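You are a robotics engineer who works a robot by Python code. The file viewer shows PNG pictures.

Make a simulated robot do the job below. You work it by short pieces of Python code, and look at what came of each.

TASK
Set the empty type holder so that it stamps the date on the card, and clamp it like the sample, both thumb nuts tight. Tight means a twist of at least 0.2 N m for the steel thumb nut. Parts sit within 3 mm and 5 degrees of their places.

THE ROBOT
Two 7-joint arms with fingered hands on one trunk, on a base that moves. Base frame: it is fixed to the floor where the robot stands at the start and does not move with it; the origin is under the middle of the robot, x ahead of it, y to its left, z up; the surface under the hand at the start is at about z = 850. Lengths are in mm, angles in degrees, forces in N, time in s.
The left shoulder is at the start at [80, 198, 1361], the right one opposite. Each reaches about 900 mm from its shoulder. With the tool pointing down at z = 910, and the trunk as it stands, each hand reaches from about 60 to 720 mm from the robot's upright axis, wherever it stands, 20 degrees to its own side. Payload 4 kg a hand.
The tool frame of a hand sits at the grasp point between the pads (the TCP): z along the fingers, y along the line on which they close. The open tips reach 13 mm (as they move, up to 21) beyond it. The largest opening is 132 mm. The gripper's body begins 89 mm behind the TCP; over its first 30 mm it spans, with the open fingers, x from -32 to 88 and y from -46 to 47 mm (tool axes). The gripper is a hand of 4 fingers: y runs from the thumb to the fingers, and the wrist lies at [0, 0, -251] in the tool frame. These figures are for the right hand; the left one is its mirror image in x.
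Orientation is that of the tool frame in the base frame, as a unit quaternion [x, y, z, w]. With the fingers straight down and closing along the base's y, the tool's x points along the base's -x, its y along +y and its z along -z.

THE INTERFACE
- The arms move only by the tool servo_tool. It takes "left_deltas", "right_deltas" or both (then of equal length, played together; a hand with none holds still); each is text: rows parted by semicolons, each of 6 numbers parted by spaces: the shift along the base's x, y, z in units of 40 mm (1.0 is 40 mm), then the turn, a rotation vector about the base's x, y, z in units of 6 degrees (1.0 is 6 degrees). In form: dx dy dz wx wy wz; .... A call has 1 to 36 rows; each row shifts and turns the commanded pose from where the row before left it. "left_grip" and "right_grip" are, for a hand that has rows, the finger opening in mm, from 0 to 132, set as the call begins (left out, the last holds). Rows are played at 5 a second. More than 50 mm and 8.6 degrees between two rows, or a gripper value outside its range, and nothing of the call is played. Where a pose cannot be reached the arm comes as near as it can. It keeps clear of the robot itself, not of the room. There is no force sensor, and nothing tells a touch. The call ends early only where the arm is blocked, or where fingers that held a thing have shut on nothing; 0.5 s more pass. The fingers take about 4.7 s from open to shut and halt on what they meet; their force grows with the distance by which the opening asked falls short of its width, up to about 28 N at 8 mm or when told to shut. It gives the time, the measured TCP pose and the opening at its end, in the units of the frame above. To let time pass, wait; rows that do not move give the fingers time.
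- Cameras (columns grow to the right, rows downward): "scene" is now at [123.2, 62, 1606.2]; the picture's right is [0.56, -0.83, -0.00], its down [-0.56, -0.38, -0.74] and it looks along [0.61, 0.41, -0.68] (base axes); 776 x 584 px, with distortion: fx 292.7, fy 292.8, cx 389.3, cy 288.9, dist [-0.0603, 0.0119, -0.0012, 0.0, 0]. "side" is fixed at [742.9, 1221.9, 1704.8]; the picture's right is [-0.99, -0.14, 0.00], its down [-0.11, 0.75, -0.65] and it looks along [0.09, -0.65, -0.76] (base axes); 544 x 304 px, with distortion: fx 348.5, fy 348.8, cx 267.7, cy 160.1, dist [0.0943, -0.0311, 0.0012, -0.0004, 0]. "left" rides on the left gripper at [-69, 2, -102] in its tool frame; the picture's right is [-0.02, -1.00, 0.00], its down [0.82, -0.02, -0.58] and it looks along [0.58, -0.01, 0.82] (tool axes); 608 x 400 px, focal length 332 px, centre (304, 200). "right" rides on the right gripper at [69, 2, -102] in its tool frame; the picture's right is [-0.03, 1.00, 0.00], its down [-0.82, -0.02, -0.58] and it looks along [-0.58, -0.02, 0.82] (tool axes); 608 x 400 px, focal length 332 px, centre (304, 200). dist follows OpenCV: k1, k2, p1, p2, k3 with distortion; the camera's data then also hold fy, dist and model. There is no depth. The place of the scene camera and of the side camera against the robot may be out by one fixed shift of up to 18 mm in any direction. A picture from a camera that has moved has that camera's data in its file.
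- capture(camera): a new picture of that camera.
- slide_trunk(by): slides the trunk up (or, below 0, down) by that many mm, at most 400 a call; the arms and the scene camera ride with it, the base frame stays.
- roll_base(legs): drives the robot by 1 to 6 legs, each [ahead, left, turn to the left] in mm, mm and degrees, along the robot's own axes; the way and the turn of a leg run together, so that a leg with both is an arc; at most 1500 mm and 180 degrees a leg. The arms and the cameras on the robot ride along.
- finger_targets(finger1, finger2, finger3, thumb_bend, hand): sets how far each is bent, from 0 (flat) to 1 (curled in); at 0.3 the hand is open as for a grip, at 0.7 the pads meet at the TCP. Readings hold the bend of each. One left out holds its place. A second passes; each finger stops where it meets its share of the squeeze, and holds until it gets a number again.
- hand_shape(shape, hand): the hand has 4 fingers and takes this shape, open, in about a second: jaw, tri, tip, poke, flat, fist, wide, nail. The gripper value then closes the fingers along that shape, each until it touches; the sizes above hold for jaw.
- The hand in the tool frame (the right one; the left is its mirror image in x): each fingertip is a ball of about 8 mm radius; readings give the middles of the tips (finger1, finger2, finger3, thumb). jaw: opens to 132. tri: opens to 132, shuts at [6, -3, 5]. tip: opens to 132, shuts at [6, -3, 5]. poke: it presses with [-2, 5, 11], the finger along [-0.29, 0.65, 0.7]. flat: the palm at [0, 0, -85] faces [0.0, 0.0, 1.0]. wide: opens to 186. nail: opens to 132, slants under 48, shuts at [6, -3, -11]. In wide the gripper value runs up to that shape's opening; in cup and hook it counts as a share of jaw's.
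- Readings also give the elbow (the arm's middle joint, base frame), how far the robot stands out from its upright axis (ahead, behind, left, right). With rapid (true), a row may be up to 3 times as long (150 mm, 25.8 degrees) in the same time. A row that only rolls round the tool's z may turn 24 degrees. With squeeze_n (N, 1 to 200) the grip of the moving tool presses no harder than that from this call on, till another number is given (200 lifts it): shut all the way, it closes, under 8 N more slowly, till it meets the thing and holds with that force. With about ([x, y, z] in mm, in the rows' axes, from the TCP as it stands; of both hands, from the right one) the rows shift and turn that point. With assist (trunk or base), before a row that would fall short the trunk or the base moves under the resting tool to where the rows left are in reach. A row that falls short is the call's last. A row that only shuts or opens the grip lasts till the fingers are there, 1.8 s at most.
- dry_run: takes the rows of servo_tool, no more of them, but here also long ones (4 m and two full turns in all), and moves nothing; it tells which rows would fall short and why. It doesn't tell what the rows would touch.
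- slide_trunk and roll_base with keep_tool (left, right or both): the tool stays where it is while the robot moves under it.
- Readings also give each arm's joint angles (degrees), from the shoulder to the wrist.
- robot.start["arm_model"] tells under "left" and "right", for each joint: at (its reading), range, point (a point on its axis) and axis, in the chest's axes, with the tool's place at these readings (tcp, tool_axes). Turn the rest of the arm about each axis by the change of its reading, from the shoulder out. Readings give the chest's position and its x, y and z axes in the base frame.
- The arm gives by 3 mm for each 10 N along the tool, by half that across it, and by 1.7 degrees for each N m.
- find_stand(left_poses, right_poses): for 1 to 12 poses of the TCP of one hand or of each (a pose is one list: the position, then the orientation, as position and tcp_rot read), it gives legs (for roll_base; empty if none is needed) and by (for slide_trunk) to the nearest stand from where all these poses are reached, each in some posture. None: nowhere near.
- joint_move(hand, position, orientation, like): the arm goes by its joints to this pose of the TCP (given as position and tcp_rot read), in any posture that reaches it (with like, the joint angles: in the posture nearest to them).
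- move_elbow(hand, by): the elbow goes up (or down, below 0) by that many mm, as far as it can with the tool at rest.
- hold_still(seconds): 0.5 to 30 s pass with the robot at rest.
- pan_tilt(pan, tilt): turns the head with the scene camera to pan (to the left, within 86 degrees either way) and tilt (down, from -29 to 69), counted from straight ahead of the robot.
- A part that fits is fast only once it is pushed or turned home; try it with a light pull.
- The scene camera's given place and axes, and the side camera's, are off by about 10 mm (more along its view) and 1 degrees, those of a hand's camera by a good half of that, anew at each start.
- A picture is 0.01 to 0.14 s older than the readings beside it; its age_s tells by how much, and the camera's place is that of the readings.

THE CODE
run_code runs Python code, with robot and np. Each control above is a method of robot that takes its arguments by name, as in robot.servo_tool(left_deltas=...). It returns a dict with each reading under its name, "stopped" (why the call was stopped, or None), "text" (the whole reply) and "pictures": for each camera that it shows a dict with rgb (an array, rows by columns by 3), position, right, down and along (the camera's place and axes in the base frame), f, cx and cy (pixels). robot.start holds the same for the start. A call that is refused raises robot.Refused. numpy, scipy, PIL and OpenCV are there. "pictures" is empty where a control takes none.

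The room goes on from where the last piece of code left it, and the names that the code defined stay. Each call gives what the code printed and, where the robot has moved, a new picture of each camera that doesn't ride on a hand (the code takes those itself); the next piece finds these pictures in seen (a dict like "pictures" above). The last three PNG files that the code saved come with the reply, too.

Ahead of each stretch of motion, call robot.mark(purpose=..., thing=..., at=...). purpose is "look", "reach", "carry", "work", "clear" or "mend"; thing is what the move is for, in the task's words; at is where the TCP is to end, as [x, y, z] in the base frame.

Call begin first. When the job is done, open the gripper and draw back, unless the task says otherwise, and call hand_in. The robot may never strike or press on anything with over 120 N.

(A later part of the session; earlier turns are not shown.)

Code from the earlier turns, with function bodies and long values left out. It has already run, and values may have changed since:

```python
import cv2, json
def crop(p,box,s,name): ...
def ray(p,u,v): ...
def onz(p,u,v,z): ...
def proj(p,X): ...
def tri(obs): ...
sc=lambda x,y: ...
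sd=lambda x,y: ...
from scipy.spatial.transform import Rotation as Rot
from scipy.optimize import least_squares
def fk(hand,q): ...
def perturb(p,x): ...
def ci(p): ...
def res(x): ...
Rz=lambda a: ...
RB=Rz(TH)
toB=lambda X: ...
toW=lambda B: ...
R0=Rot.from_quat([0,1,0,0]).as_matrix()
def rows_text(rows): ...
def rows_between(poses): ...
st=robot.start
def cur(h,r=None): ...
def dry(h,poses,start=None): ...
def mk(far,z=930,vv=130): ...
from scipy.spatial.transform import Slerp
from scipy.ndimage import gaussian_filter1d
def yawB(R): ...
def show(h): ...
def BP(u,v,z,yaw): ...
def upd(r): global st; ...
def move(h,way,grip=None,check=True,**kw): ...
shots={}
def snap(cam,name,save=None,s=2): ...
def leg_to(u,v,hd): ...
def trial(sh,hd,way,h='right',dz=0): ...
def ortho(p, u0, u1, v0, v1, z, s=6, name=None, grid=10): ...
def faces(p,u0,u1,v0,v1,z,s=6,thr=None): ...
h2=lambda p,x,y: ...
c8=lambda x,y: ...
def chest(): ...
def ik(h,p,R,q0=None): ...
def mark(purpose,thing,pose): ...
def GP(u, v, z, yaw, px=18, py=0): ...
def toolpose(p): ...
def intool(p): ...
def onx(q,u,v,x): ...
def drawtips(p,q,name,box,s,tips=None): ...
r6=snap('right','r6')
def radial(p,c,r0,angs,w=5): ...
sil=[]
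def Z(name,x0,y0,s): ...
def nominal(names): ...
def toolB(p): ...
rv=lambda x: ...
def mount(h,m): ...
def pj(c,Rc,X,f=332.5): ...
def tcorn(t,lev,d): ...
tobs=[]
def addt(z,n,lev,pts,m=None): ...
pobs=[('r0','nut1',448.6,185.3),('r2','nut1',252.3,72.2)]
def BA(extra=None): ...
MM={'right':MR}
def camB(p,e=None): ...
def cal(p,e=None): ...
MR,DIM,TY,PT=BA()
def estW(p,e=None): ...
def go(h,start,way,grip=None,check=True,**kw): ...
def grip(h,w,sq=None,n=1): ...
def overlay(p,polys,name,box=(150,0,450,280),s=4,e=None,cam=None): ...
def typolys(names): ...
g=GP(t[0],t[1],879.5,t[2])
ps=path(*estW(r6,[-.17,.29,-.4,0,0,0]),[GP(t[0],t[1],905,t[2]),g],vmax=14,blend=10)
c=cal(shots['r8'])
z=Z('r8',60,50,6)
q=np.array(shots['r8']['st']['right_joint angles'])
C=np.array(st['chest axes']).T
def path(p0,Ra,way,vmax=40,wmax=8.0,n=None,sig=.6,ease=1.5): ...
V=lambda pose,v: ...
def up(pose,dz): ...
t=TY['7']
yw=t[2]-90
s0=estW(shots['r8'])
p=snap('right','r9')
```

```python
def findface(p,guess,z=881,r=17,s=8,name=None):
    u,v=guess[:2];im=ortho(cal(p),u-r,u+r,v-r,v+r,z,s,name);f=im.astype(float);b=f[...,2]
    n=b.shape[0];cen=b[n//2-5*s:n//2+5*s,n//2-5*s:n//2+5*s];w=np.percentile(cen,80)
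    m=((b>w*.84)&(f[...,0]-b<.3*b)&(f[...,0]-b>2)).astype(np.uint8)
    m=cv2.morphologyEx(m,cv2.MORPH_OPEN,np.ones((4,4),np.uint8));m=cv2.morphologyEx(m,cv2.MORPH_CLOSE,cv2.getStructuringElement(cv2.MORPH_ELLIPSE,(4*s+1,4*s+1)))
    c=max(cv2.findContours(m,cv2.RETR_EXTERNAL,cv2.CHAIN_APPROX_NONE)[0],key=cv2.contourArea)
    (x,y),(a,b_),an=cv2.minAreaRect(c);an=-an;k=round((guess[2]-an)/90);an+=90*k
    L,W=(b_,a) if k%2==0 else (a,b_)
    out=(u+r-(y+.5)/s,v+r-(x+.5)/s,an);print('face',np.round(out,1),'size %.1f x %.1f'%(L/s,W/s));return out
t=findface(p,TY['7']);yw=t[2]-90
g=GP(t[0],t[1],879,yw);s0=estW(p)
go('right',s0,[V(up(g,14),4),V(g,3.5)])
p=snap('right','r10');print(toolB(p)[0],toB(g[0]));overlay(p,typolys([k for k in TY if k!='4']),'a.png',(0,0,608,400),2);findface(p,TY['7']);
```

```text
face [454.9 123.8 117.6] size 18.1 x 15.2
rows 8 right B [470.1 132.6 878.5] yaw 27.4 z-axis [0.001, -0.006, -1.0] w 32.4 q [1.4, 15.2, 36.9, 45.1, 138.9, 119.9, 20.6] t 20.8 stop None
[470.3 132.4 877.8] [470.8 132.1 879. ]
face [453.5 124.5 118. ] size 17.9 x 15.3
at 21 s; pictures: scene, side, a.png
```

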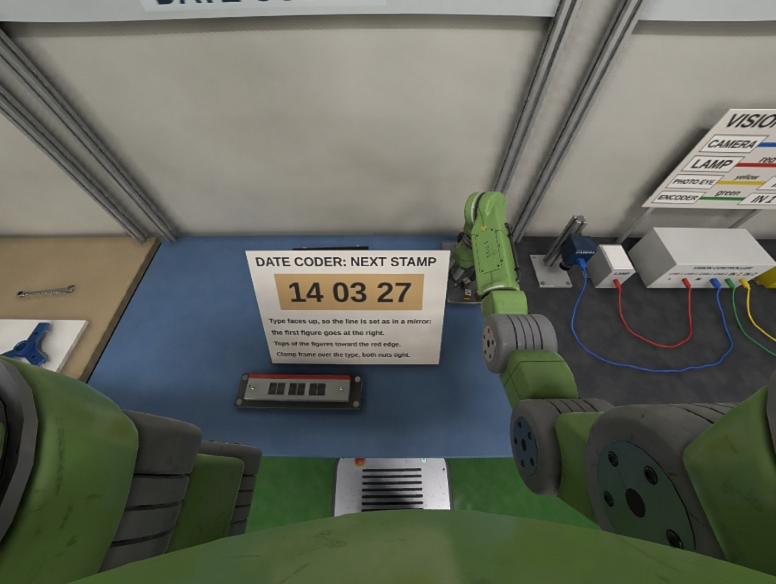

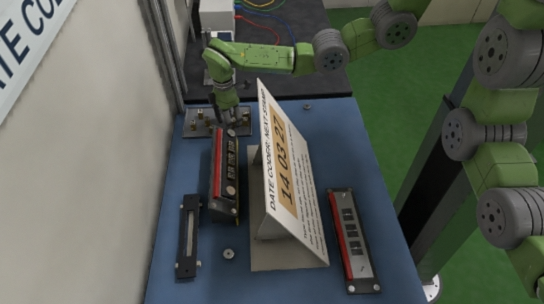

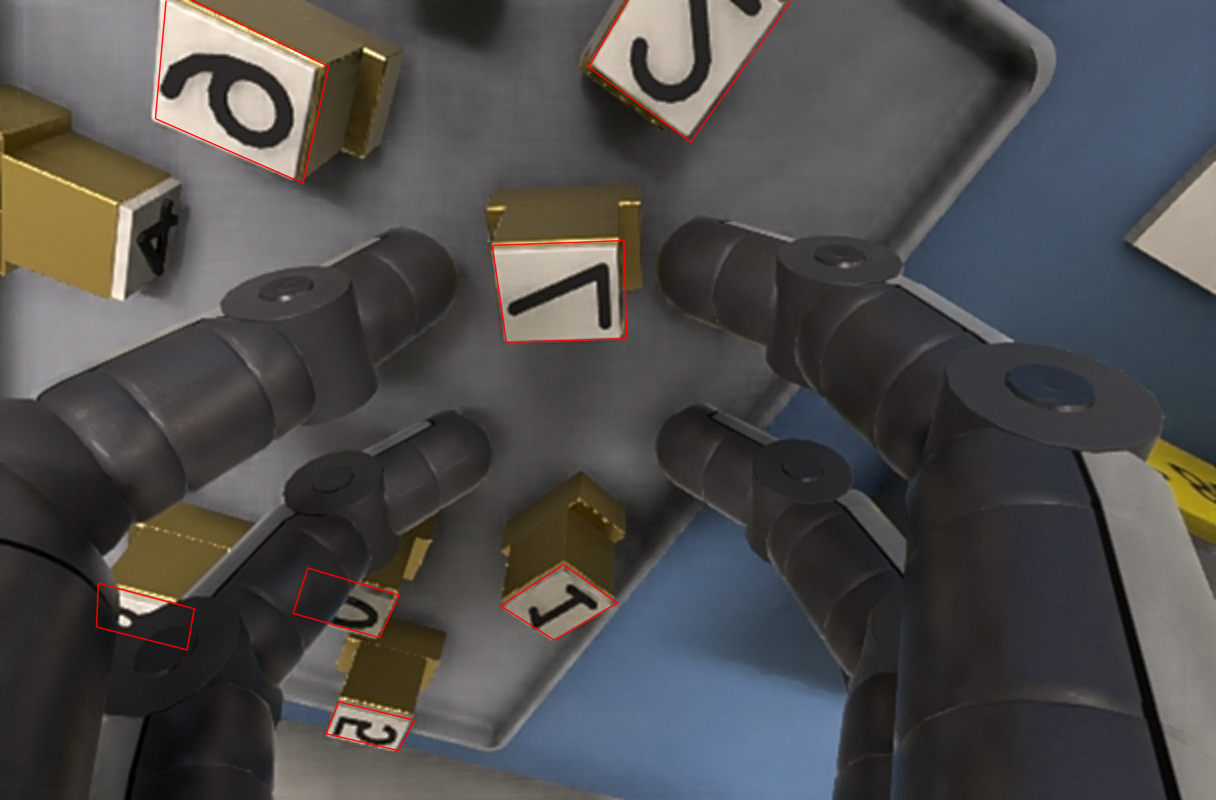

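```python
def fing(h='right',**k):
    upd(robot.finger_targets(hand=h,**k));print('w',st[h+'_gripper_width'],st[h+'_bend'],st[h+'_fingertips'],'t',st['clock'],st['stopped'])
fing(finger1=.7,thumb_bend=.7)
p=snap('right','r11');crop(p,(170,60,400,260),5,'a.png');findface(p,TY['7']);print(st['text'])
```

```text
w 15.8 [0.61, 0.61, 0.61, 0.7] [[18.5, 20.7, 7.8], [-17.8, 24.0, 5.3], [-17.0, -24.1, 5.3], [18.8, -9.1, 6.1]] t 22.0 None
face [452.2 130.4 118.1] size 19.0 x 15.5
clock: 22.0
left_position: [332.3, 1147.2, 1000.2]
left_tcp_rot: [-0.486, 0.874, 0.0, 0.0]
left_gripper_width: 131.6
left_shape: jaw
left_bend: [0.3, 0.3, 0.3, 0.3]
left_fingertips: [[-17.7, 74.0, 4.9], [18.8, 74.4, 5.0], [18.5, -73.1, 5.2], [-17.8, -73.9, 4.5]]
left_joint angles: [86.7, 3.9, 68.2, 38.6, 56.6, -143.4, 104.7]
left_elbow: [379.8, 852.0, 1179.9]
right_position: [1000.6, 392.5, 880.3]
right_tcp_rot: [-0.344, 0.939, -0.002, 0.0]
right_gripper_width: 15.8
right_shape: fingers
right_bend: [0.61, 0.61, 0.61, 0.7]
right_fingertips: [[18.5, 20.7, 7.8], [-17.8, 24.0, 5.3], [-17.0, -24.1, 5.3], [18.8, -9.1, 6.1]]
right_joint angles: [1.4, 15.2, 37.0, 45.2, 138.9, 119.9, 20.5]
right_elbow: [692.2, 330.3, 1125.4]
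trunk travel left (down, up): [-775.0, 65.0]
robot x, y, heading: [376.7, 460.6, 13.1]
stands out: [648.0, 275.0, 756.0, 275.0]
chest position: [380.1, 465.4, 1364.0]
chest axes: [[0.9738, 0.2272, -0.0015], [-0.2272, 0.9738, -0.0013], [0.0012, 0.0016, 1.0]]
head pan, tilt: [0.1, 58.0]
at 22 s; pictures: scene, side, a.png
```

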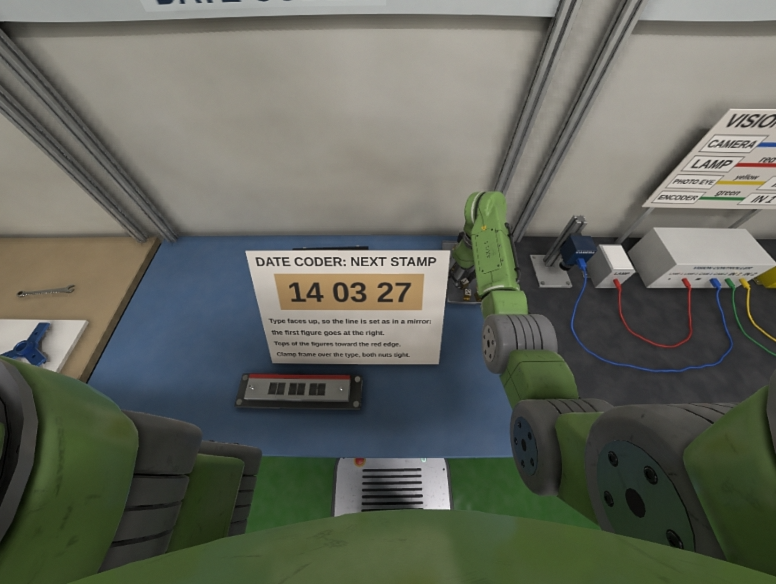

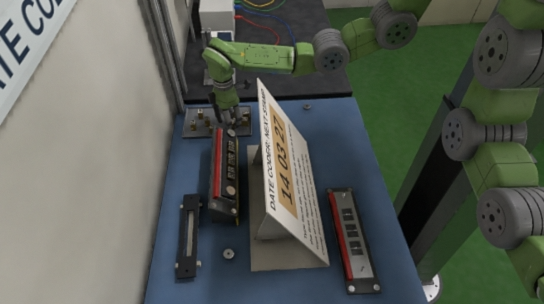

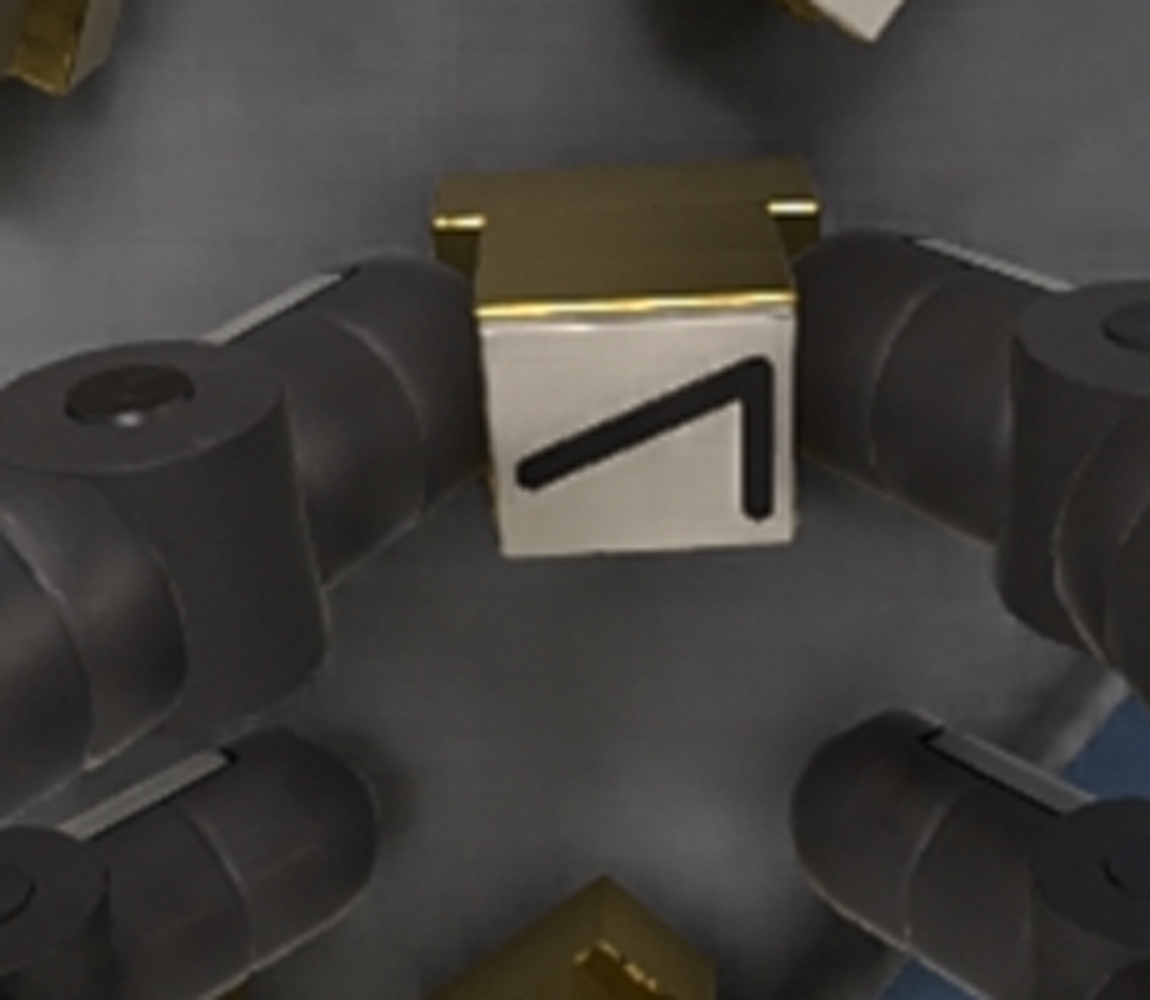

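```python
s0=estW(shots['r11'],[0,0,-1,0,0,0]);mark('carry','type 7',GP(158,625,890,270))
way=[V(up(s0,12),4),V(up(s0,48),9),BP(330,125,930,50),BP(235,135,930,70),BP(180,185,930,85),BP(160,260,930,100),BP(158,440,935,120)]
go('right',s0,way,vmax=30)
p=snap('right','r12','a.png',2);print(st['right_fingertips'])
```

```text
rows 28 right B [159.1 441.  935.4] yaw 120.1 z-axis [-0.007, 0.0, -1.0] w 15.5 q [-56.1, -28.7, 70.5, 69.0, 123.5, 143.8, -30.6] t 28.7 stop None
[[17.6, 24.7, 9.1], [-17.8, 24.0, 5.3], [-17.0, -24.1, 5.3], [17.7, -4.8, 4.0]]
at 29 s; pictures: scene, side, a.png
```

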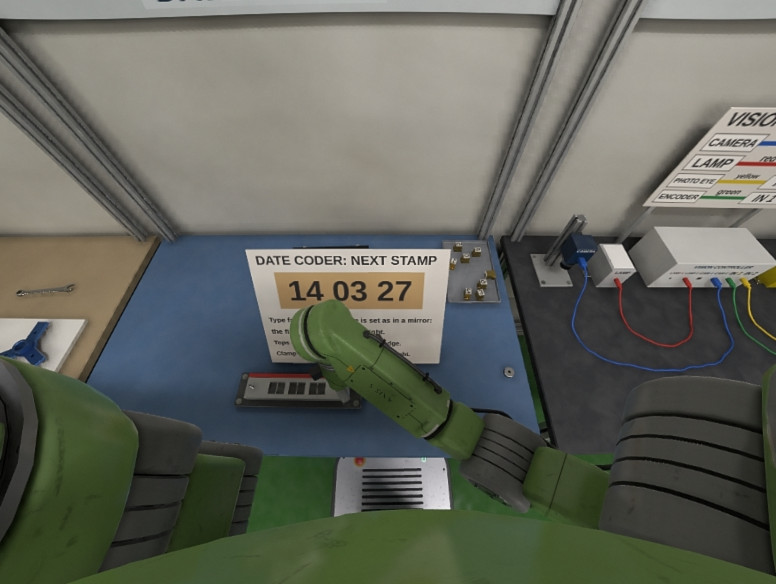

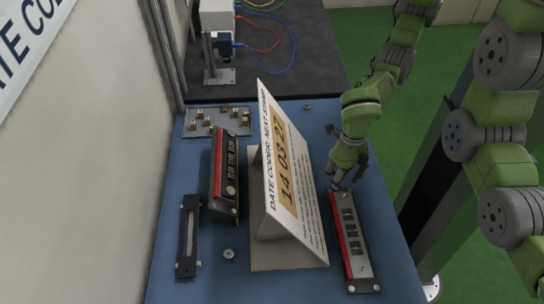

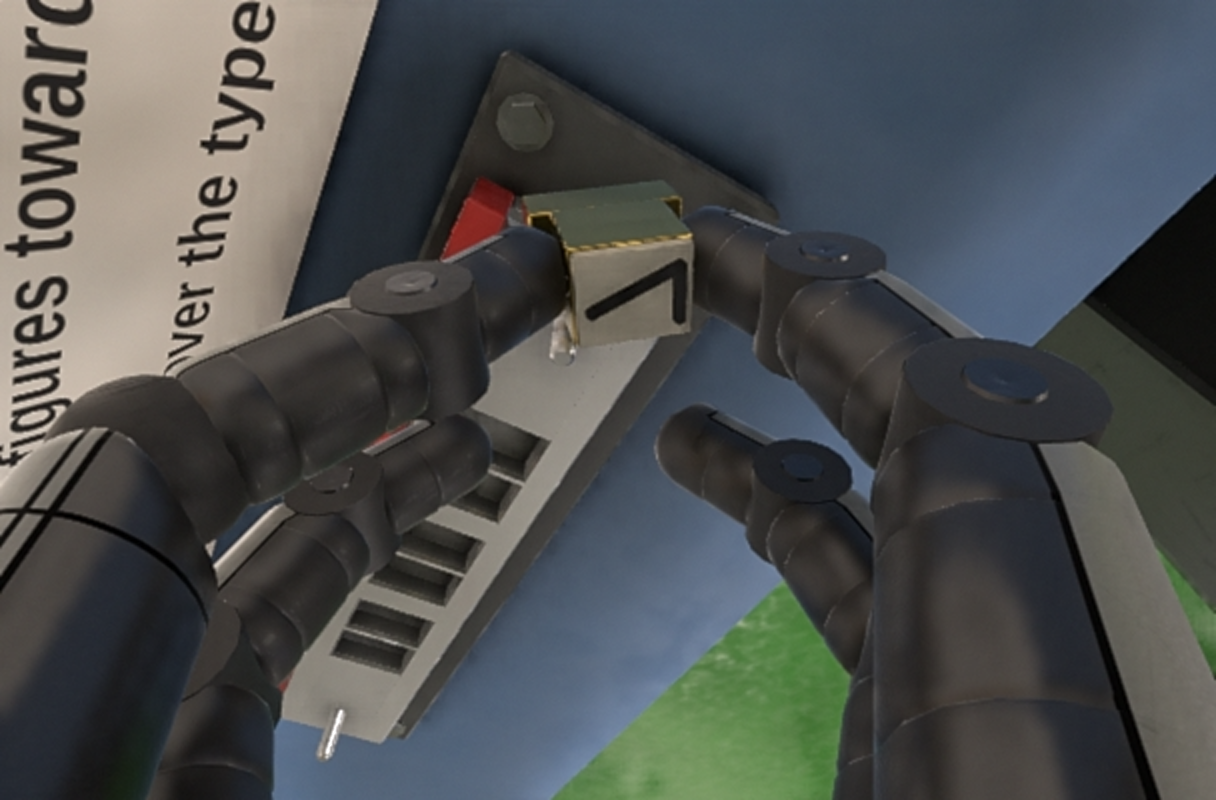

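```python
p=snap('right','r13');print(p['st']['clock'],p['st']['right_bend'],p['st']['right_fingertips'])
crop(p,(240,75,370,190),9,'a.png');crop(p,(130,190,310,390),6,'b.png');crop(p,(200,15,400,125),6,'c.png')
```

```text
28.7 [0.59, 0.61, 0.61, 0.71] [[17.6, 24.7, 9.1], [-17.8, 24.0, 5.3], [-17.0, -24.1, 5.3], [17.7, -4.8, 4.0]]
at 29 s; pictures: a.png, b.png, c.png
```

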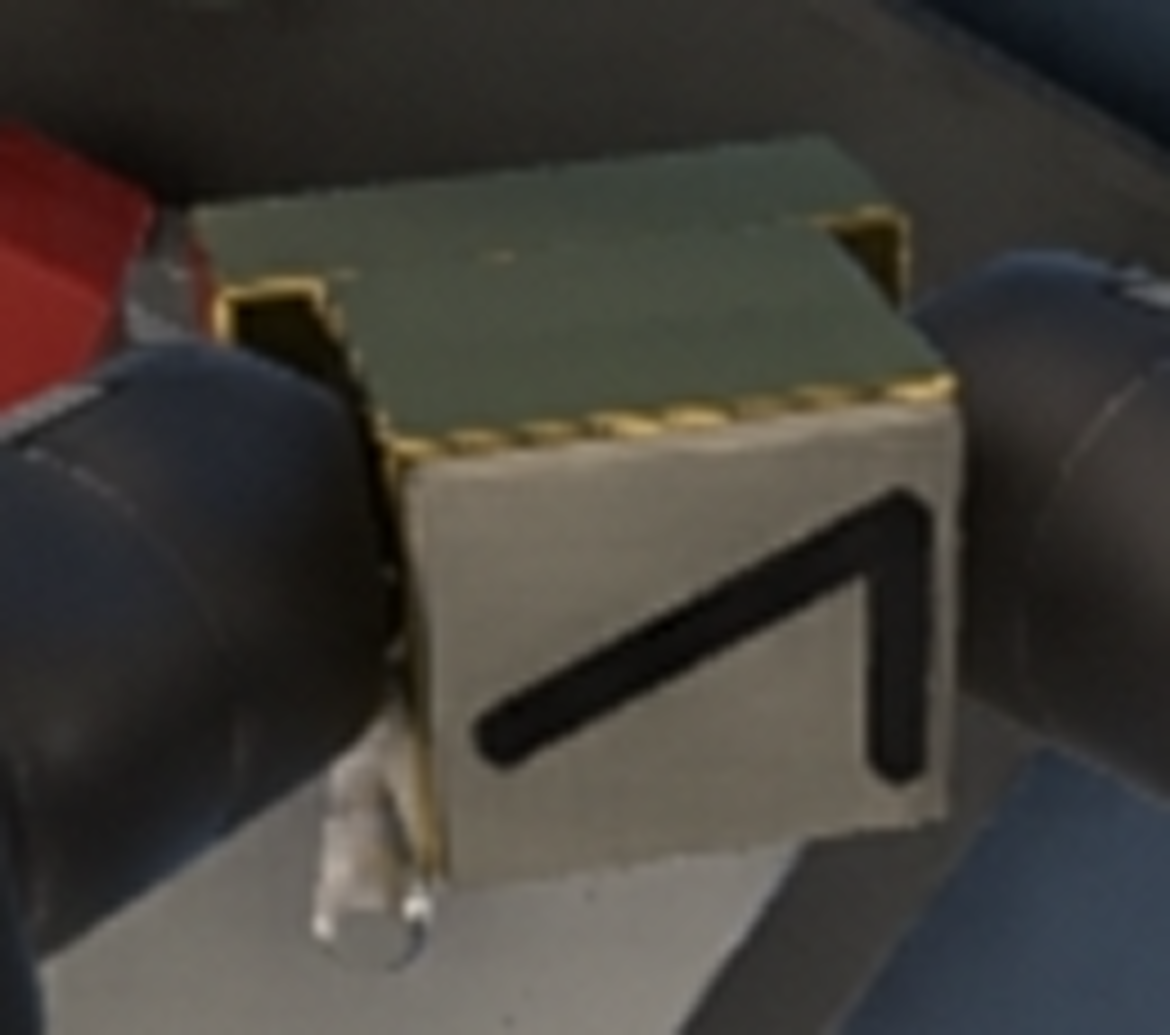

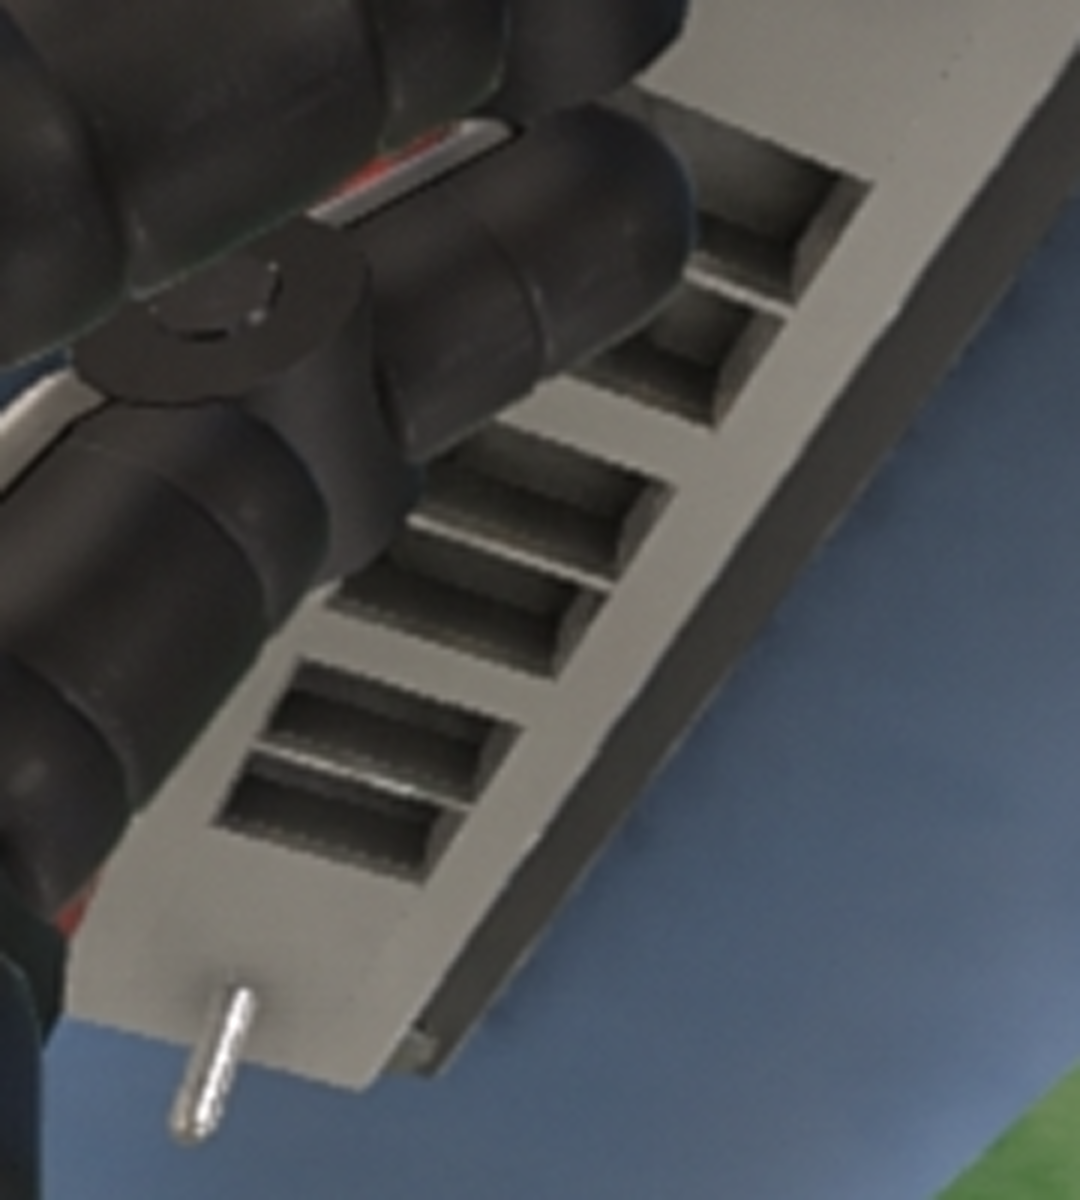

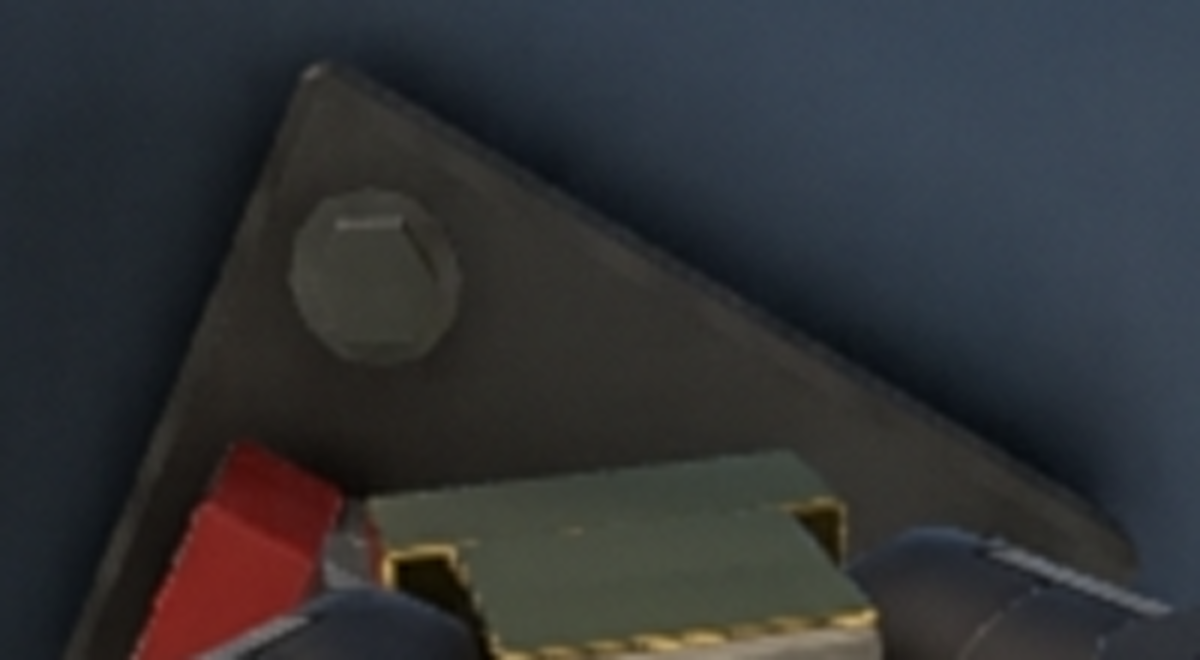

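```python
PM={'bl':(8,-13,0),'br':(8,13,0),'fl':(8,-13,-9.5),'fr':(8,13,-9.5),'sl':(8,-9.5,-9.5),'sr':(8,9.5,-9.5),'tl':(8,-9.5,-25.8),'tr':(8,9.5,-25.8),'wl':(-7.4,-8.9,-27.7),'wr':(-7.4,8.9,-27.7)}
def pnp(z,pts,model=PM,h='right',x0=(18,0,26,0,0,0)):
    c=mount(h,MM[h]);X=np.array([model[k] for k in pts],float);px=np.array([z(*v)[1:] for v in pts.values()])
    f=lambda x:(pj(*c,X@rv(x[3:]).T+x[:3])-px).ravel()
    s=least_squares(f,np.array(x0,float));print('in hand',np.round(s.x,1),'rms %.2f'%np.sqrt(np.mean(s.fun**2)),'sd',.4*np.sqrt(np.diag(np.linalg.inv(s.jac.T@s.jac))));return s.x
a=pnp(Z('r11',170,60,5),dict(tl=(474,310),tr=(797,292),wl=(501,558),wr=(793,541),fl=(431,220),fr=(819,204),bl=(438,174),br=(803,159)))
t_,R_=toolB(shots['r11']);print(t_+R_@a[:3])
IH=pnp(Z('r13',240,75,9),dict(tl=(386,444),tr=(960,378),wl=(447,884),wr=(947,820),fl=(213,293),fr=(910,212),bl=(185,208),br=(822,133),sl=(322,283),sr=(828,222)))
c=cal(p);z=Z('r13',130,190,6)
hp=[('P1 near',(876,184)),('P2 far',(714,433)),('P3 near',(680,488)),('P4 far',(557,681)),('P5 near',(526,728)),('P6 far',(423,884)),('P4 far red',(322,605)),('P5 near red',(299,655)),('P6 far red',(209,825)),('stud',(243,990)),('corner',(364,1091))]
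for n,b in hp: print(n,[toB(onz(c,*z(*b)[1:],h)) for h in (866,870,874)])
print([toB(onz(c,*z(190,1125)[1:],h)) for h in (885,890,895)])
z=Z('r13',200,15,6);print(toB(onz(c,*z(376,277)[1:],857)),toB(onz(c,*z(240,440)[1:],855)),[toB(onz(c,*z(205,503)[1:],h)) for h in (866,870,874)])
```

```text
in hand [18.   4.9 24.4  3.5 -0.   0.6] rms 0.38 sd [0.1 0.1 0.4 0.3 0.3 0.2]
[452.8 128.3 855.2]
in hand [17.9  6.  23.8 12.9  0.5 -0. ] rms 0.55 sd [0.1 0.1 0.3 0.2 0.3 0.2]
P1 near [array([136.3, 505.1, 866. ]), array([137.4, 502.1, 870. ]), array([138.5, 499.1, 874. ])]
P2 far [array([137.1, 546.7, 866. ]), array([138.2, 542.7, 870. ]), array([139.3, 538.7, 874. ])]
P3 near [array([137.2, 557. , 866. ]), array([138.3, 552.7, 870. ]), array([139.4, 548.5, 874. ])]
P4 far [array([137.7, 597.1, 866. ]), array([138.8, 591.8, 870. ]), array([139.9, 586.6, 874. ])]
P5 near [array([137.9, 608. , 866. ]), array([139. , 602.5, 870. ]), array([140.1, 596.9, 874. ])]
P6 far [array([138.9, 647.7, 866. ]), array([140. , 641.2, 870. ]), array([141. , 634.7, 874. ])]
P4 far red [array([168.3, 596.8, 866. ]), array([168.6, 591.6, 870. ]), array([169. , 586.3, 874. ])]
P5 near red [array([168.1, 607.4, 866. ]), array([168.5, 601.9, 870. ]), array([168.8, 596.4, 874. ])]
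P6 far red [array([168.9, 648. , 866. ]), array([169.2, 641.6, 870. ]), array([169.5, 635.1, 874. ])]
stud [array([154. , 685.9, 866. ]), array([154.7, 678.5, 870. ]), array([155.4, 671.1, 874. ])]
corner [array([129.8, 705.2, 866. ]), array([131. , 697.3, 870. ]), array([132.3, 689.4, 874. ])]
[array([154.7, 687.9, 885. ]), array([155.6, 677.3, 890. ]), array([156.6, 666.8, 895. ])]
[182.1 425.  857. ] [187.  443.1 855. ] [array([187.3, 445.5, 866. ]), array([187.2, 443.9, 870. ]), array([187.1, 442.4, 874. ])]
at 29 s; pictures: none, as the robot has not moved
```

```python
def PP(u,v,z,yaw,ih):
    # TCP pose that puts the held thing's origin at (u,v,z), upright
    R=RB@Rz(yaw)@R0@rv(ih[3:]).T;return (toW([u,v,z])-R@ih[:3],R)
mark('carry','type 7',PP(154.5,631,863,269,IH))
go('right',estW(p),[BP(156,525,935,195),PP(154.5,631,905,269,IH),V(PP(154.5,631,884,269,IH),6)],vmax=30)
p=snap('right','r14','a.png',2);print(st['right_fingertips']);crop(p,(220,50,380,200),7,'b.png')
```

```text
rows 24 right B [141.2 611.3 906.1] yaw -90.9 z-axis [0.221, -0.011, -0.975] w 15.5 q [-75.0, 3.2, 64.0, 27.8, 130.6, 112.6, -141.3] t 34.1 stop None
[[17.6, 24.7, 9.1], [-17.8, 24.0, 5.3], [-17.0, -24.1, 5.3], [17.7, -4.8, 4.0]]
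at 34 s; pictures: scene, side, a.png, b.png
```

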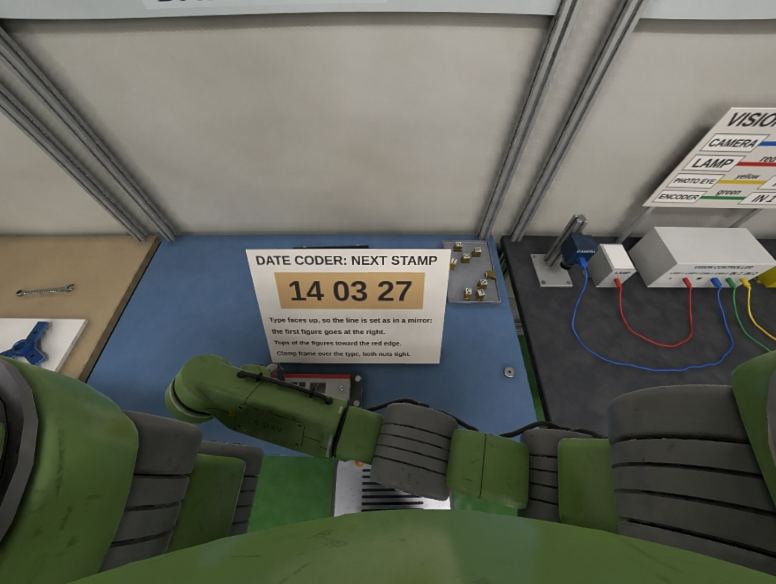

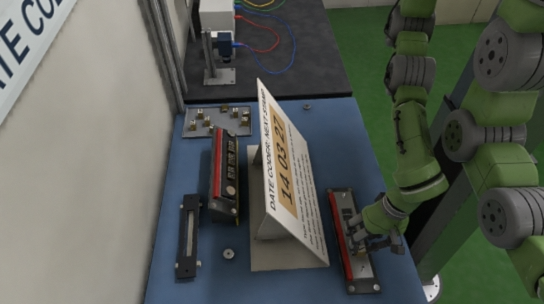

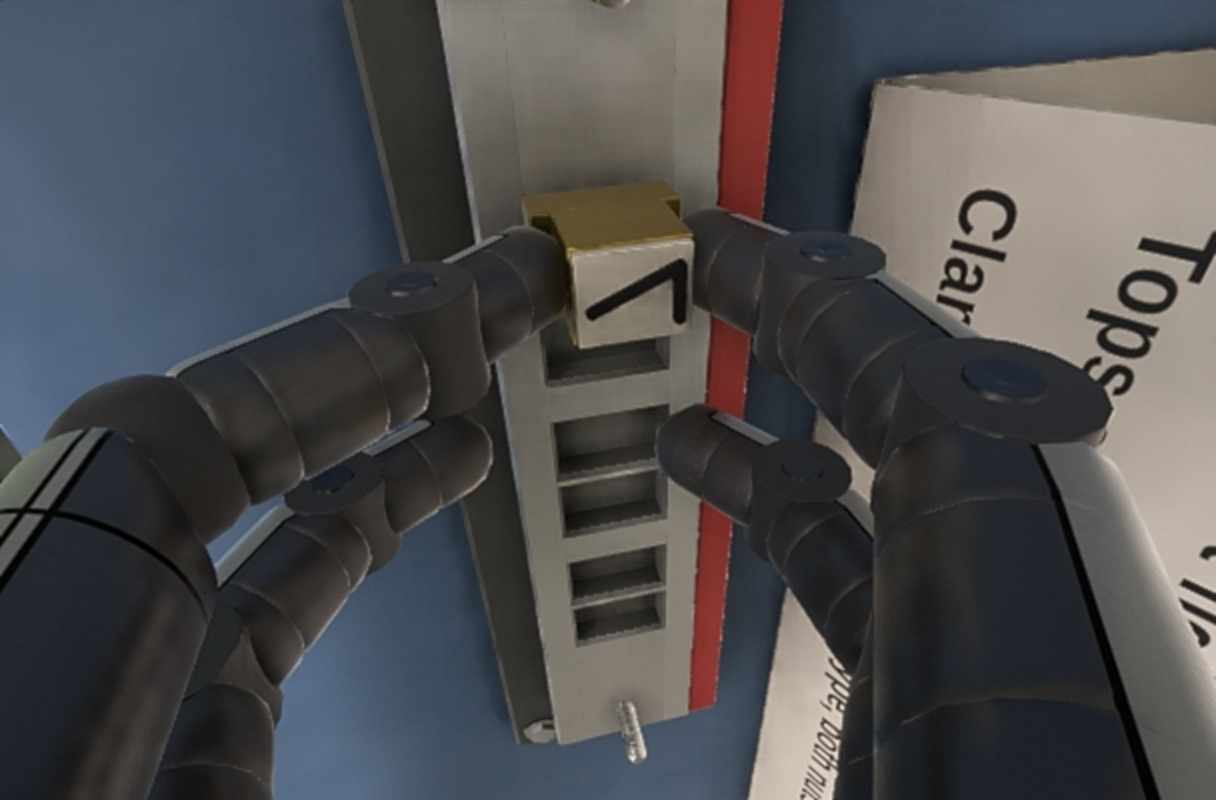

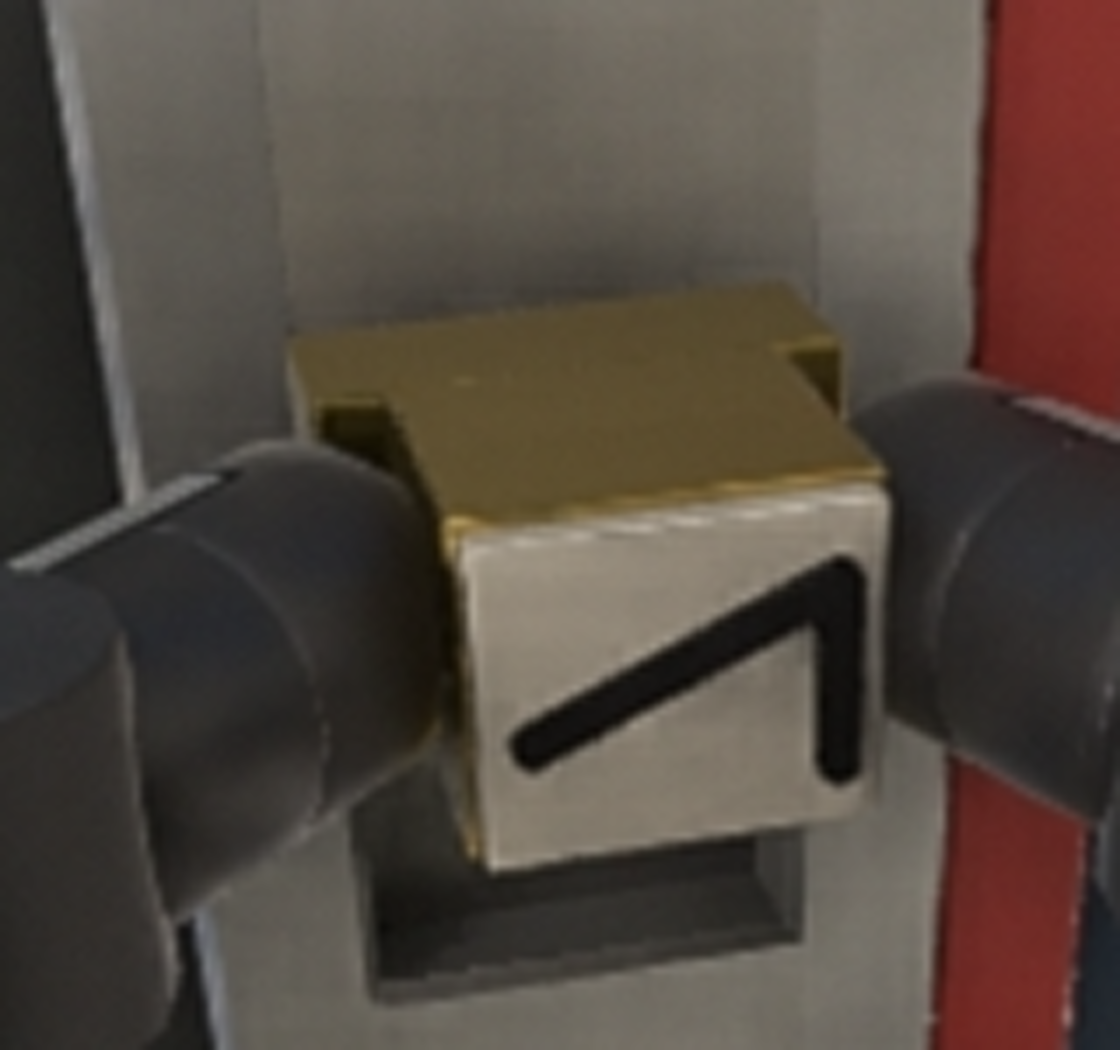

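```python
crop(p,(250,160,380,290),9,'a.png');crop(p,(250,265,380,395),9,'b.png')
```

```text
at 34 s; pictures: a.png, b.png
```

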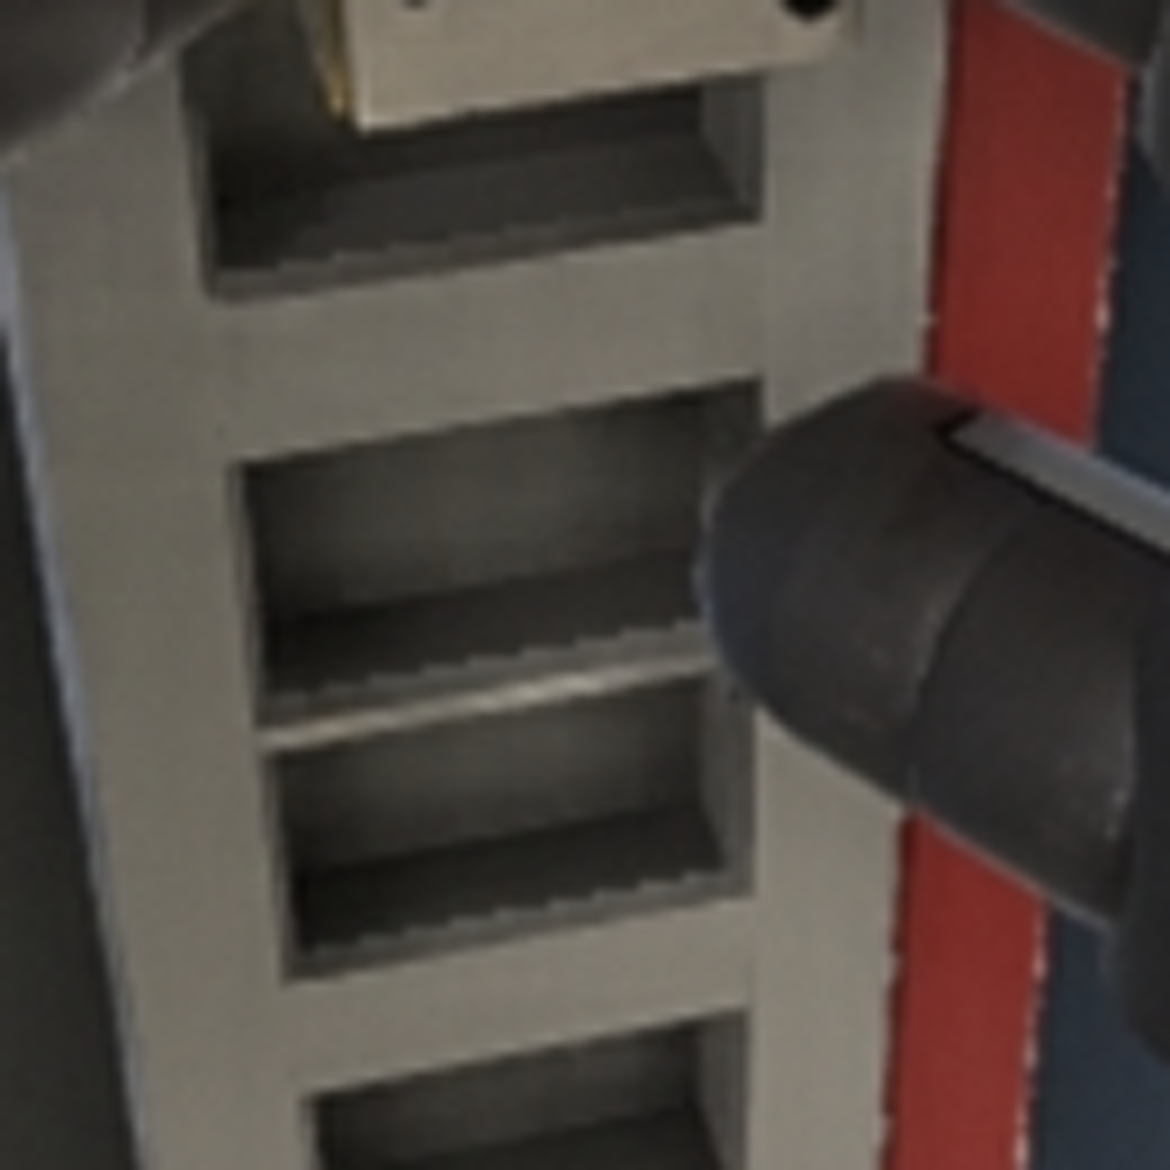

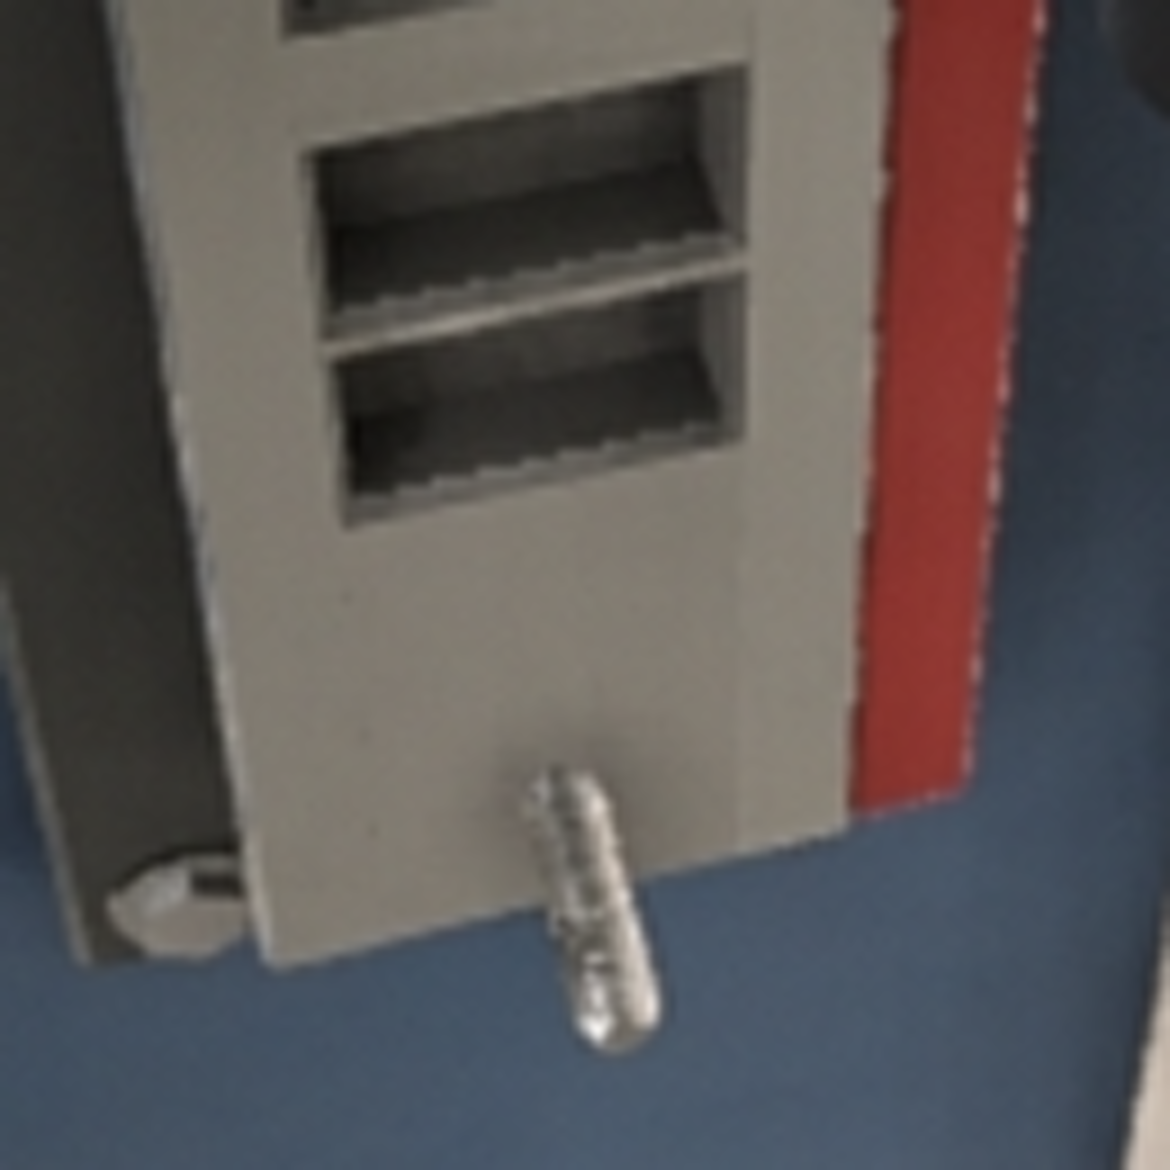

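```python
HP=np.array([154,572,870,-1,50,39.5,30.3])
def hloc(a,b,dz=0,H=None):
    H=HP if H is None else H;return H[:3]+Rz(H[3])@np.array([a,b,dz],float)
def hcorn(H): return np.array([hloc(s*H[6]/2,k*H[4]+e*H[5]/2,0,H) for k in(-1,0,1) for e in(-1,1) for s in(-1,1)])
hobs=[]
def addh(z,pts):
    for x,y in pts:
        s,u,v=z(x,y);e=np.linalg.norm(pj(*camB(shots[s]),hcorn(HP))-[u,v],axis=1);hobs.append((s,int(np.argmin(e)),u,v));print(s,np.argmin(e),'%.1f'%e.min(),end='; ')
    print()
addh(Z('r13',130,190,6),[(876,184),(714,433),(680,488),(557,681),(526,728),(423,884),(322,605),(299,655),(209,825)])
addh(Z('r14',250,160,9),[(203,306),(766,220),(227,464),(764,378),(283,986),(756,893)]);addh(Z('r14',250,265,9),[(299,152),(753,62),(340,531),(748,437)])
def BA():
    names=sorted({o[0] for o in tobs+pobs+hobs});tn=list(TY);pn=list(PT);TB={n:toolB(shots[n]) for n in names}
    x0=np.concatenate([MR,[8.],DIM,np.ravel([TY[k] for k in tn]),np.ravel([PT[k] for k in pn]),np.zeros(6*len(names)),np.zeros(3*len(sil)),HP])
    a=13+3*len(tn);b=a+3*len(pn);c=b+6*len(names)
    def f(x,parts=False):
        mt,mR=mount('right',x[:6]);d=x[7:13];cam={};r0=list(x[:3]/6)+list(x[3:6]/.6)
        for i,n in enumerate(names):
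            e=x[b+6*i:b+6*i+6];t,R=TB[n];R=rv(e[3:])@R;cam[n]=(t+e[:3]+R@mt,R@mR);r0+=list(e[:3]/.7)+list(e[3:]/.08)
        TC={(n,l):tcorn(x[13+3*i:16+3*i],l,d) for i,n in enumerate(tn) for l in range(3)};HC=hcorn(x[-7:])
        r1=[(pj(*cam[s],TC[n,lev][k])[0]-[u,v])/.6 for s,n,lev,k,u,v in tobs]
        r2=[(pj(*cam[s],x[a+3*pn.index(n):a+3*pn.index(n)+3])[0]-[u,v])/.5 for s,n,u,v in pobs]+[(pj(*cam[s],HC[k])[0]-[u,v])/.4 for s,k,u,v in hobs]
        r3=[]
        for j,(p,i,e) in enumerate(sil):
            tp=np.array(p['st']['right_fingertips'][i]);tp=np.array([18*np.sign(tp[0]),(74 if abs(tp[1])>60 else 21.5)*np.sign(tp[1]),5])+x[c+3*j:c+3*j+3]
            dd=np.c_[(e-[303.5,199.5])/332.5,np.ones(len(e))]@mR.T;dd/=np.linalg.norm(dd,axis=1)[:,None]
            r3+=list((np.linalg.norm(np.cross(dd,tp-mt),axis=1)-x[6])/.5)+list(x[c+3*j:c+3*j+3]/.4)
        if parts: return [np.sqrt(np.mean(np.square(r))) for r in(r0,r1,r2,r3)]
        return np.concatenate([r0,np.ravel(r1),np.ravel(r2),r3])
    s=least_squares(f,x0,loss='soft_l1',f_scale=2);x=s.x;sd_=np.sqrt(np.diag(np.linalg.inv(s.jac.T@s.jac)))
    print('rms',np.round(f(x,True),2).tolist(),'mount',np.round(x[:6],2).tolist(),'sd',np.round(sd_[:6],2).tolist(),'dim',x[7:13],'H',np.round(x[-7:],2).tolist(),sd_[-7:])
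    E={n:x[b+6*i:b+6*i+6] for i,n in enumerate(names)}
    for n in E:print(n,np.round(E[n],2).tolist())
    return x[:6],x[7:13],{k:tuple(x[13+3*i:16+3*i]) for i,k in enumerate(tn)},{k:x[a+3*i:a+3*i+3] for i,k in enumerate(pn)},x[-7:],E
MR,DIM,TY,PT,HP,E=BA();MM['right']=MR
IH=pnp(Z('r14',220,50,7),dict(tl=(442,520),tr=(886,469),wl=(488,872),wr=(880,815),fl=(308,406),fr=(845,341),bl=(285,340),br=(781,281),sl=(385,400),sr=(778,350)))
t_,R_=estW(p,E['r14']);print('base of piece',toB(t_+R_@IH[:3]),'P6',hloc(0,HP[4]+10.1))
c=cal(p,E['r14']);z=Z('r14',250,265,9)
o,d=ray(c,*z(617,1030)[1:]);sb=toB(onz(c,*z(567,790)[1:],HP[2]));ob=toB(o);db=d@RB;print('stud base',sb,'top',ob+db*(sb[1]-ob[1])/db[1])
z=Z('r14',250,160,9);o,d=ray(c,*z(480,587)[1:]);ob=toB(o);db=d@RB;print('floor',ob+db*(hloc(0,1.6)[1]-ob[1])/db[1])
print('far stud',toB(onz(cal(shots['r13'],E['r13']),*Z('r13',130,190,6)(241,996)[1:],HP[2])))
```

```text
r13 0 0.7; r13 2 0.8; r13 4 0.4; r13 6 0.6; r13 8 0.5; r13 10 0.6; r13 7 1.2; r13 9 1.7; r13 11 1.5; 
r14 6 8.0; r14 7 7.6; r14 6 25.4; r14 7 24.6; r14 2 6.9; r14 3 6.2; 
r14 2 18.9; r14 3 18.2; r14 0 15.5; r14 1 14.4; 
rms [0.52, 0.84, 9.98, 0.4] mount [-7.35, 8.03, 8.18, 0.26, 0.53, 0.62] sd [0.4, 0.42, 0.54, 0.16, 0.14, 0.11] dim [ 19.1  16.1  26.2 879.9 863.  853.9] H [154.23, 565.48, 876.86, -0.76, 48.28, 38.64, 28.64] [0.5 0.8 0.9 0.2 0.3 0.3 0.2]
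r0 [0.03, -0.03, 0.01, -0.0, -0.0, -0.0]
r13 [-0.15, 0.04, 0.75, 0.05, 0.0, 0.02]
r14 [0.15, -0.04, -0.75, 0.03, -0.0, -0.01]
r2 [-0.01, 0.05, 0.47, 0.01, -0.01, -0.01]
r4 [0.09, -0.25, -0.23, -0.01, 0.01, 0.0]
r6 [-0.11, 0.23, -0.23, 0.02, 0.03, 0.0]
in hand [17.7  6.  23.6 13.2  0.1 -0.3] rms 0.39 sd [0.1 0.1 0.3 0.2 0.3 0.2]
base of piece [152.7 629.3 883.9] P6 [155.  623.9 876.9]
stud base [153.4 459.8 876.9] top [152.6 459.8 894.9]
floor [154.  567.1 871. ]
far stud [155.2 670.3 876.9]
at 34 s; pictures: none, as the robot has not moved
```

```python
for i,k in zip(range(9,19),[8,9,6,7,4,5,2,3,0,1]): hobs[i]=(hobs[i][0],k,*hobs[i][2:])
MR,DIM,TY,PT,HP,E=BA();MM['right']=MR
t_,R_=estW(p,E['r14']);print('base of piece',toB(t_+R_@IH[:3]),'P6',hloc(0,HP[4]+9.9))
c=cal(p,E['r14']);z=Z('r14',250,265,9)
o,d=ray(c,*z(617,1030)[1:]);sb=toB(onz(c,*z(567,790)[1:],HP[2]));ob=toB(o);db=d@RB;print('stud base',sb,'top',ob+db*(sb[1]-ob[1])/db[1])
z=Z('r14',250,160,9);o,d=ray(c,*z(480,587)[1:]);ob=toB(o);db=d@RB;print('floor',ob+db*(hloc(0,1.4)[1]-ob[1])/db[1])
print('far stud',toB(onz(cal(shots['r13'],E['r13']),*Z('r13',130,190,6)(241,996)[1:],HP[2])))
def hpolys(): C=hcorn(HP);return [(C[[4*k,4*k+1,4*k+3,4*k+2]],(0,255,0)) for k in range(3)]
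overlay(p,hpolys(),'a.png',(200,50,420,390),3,E['r14'])
```

```text
rms [0.45, 0.84, 0.6, 0.4] mount [-7.27, 7.82, 8.17, 0.17, 0.5, 0.58] sd [0.39, 0.4, 0.53, 0.15, 0.14, 0.11] dim [ 19.1  16.2  26.2 880.1 863.1 854. ] H [154.33, 563.76, 877.42, -0.71, 47.74, 37.95, 28.52] [0.5 0.6 0.8 0.2 0.2 0.2 0.2]
r0 [0.05, -0.05, 0.02, -0.0, -0.0, -0.0]
r13 [-0.16, -0.02, 0.1, 0.01, 0.0, 0.02]
r14 [0.16, 0.02, -0.1, -0.02, 0.0, -0.01]
r2 [-0.04, -0.05, 0.41, 0.0, -0.0, -0.02]
r4 [0.08, -0.27, -0.25, -0.01, 0.01, 0.0]
r6 [-0.09, 0.38, -0.17, 0.02, 0.03, -0.0]
base of piece [152.7 629.4 884.6] P6 [155.  621.4 877.4]
stud base [153.5 459.2 877.4] top [152.7 459.2 895.5]
floor [154.4 565.2 869.4]
far stud [155.2 667.5 877.4]
at 34 s; pictures: a.png
```

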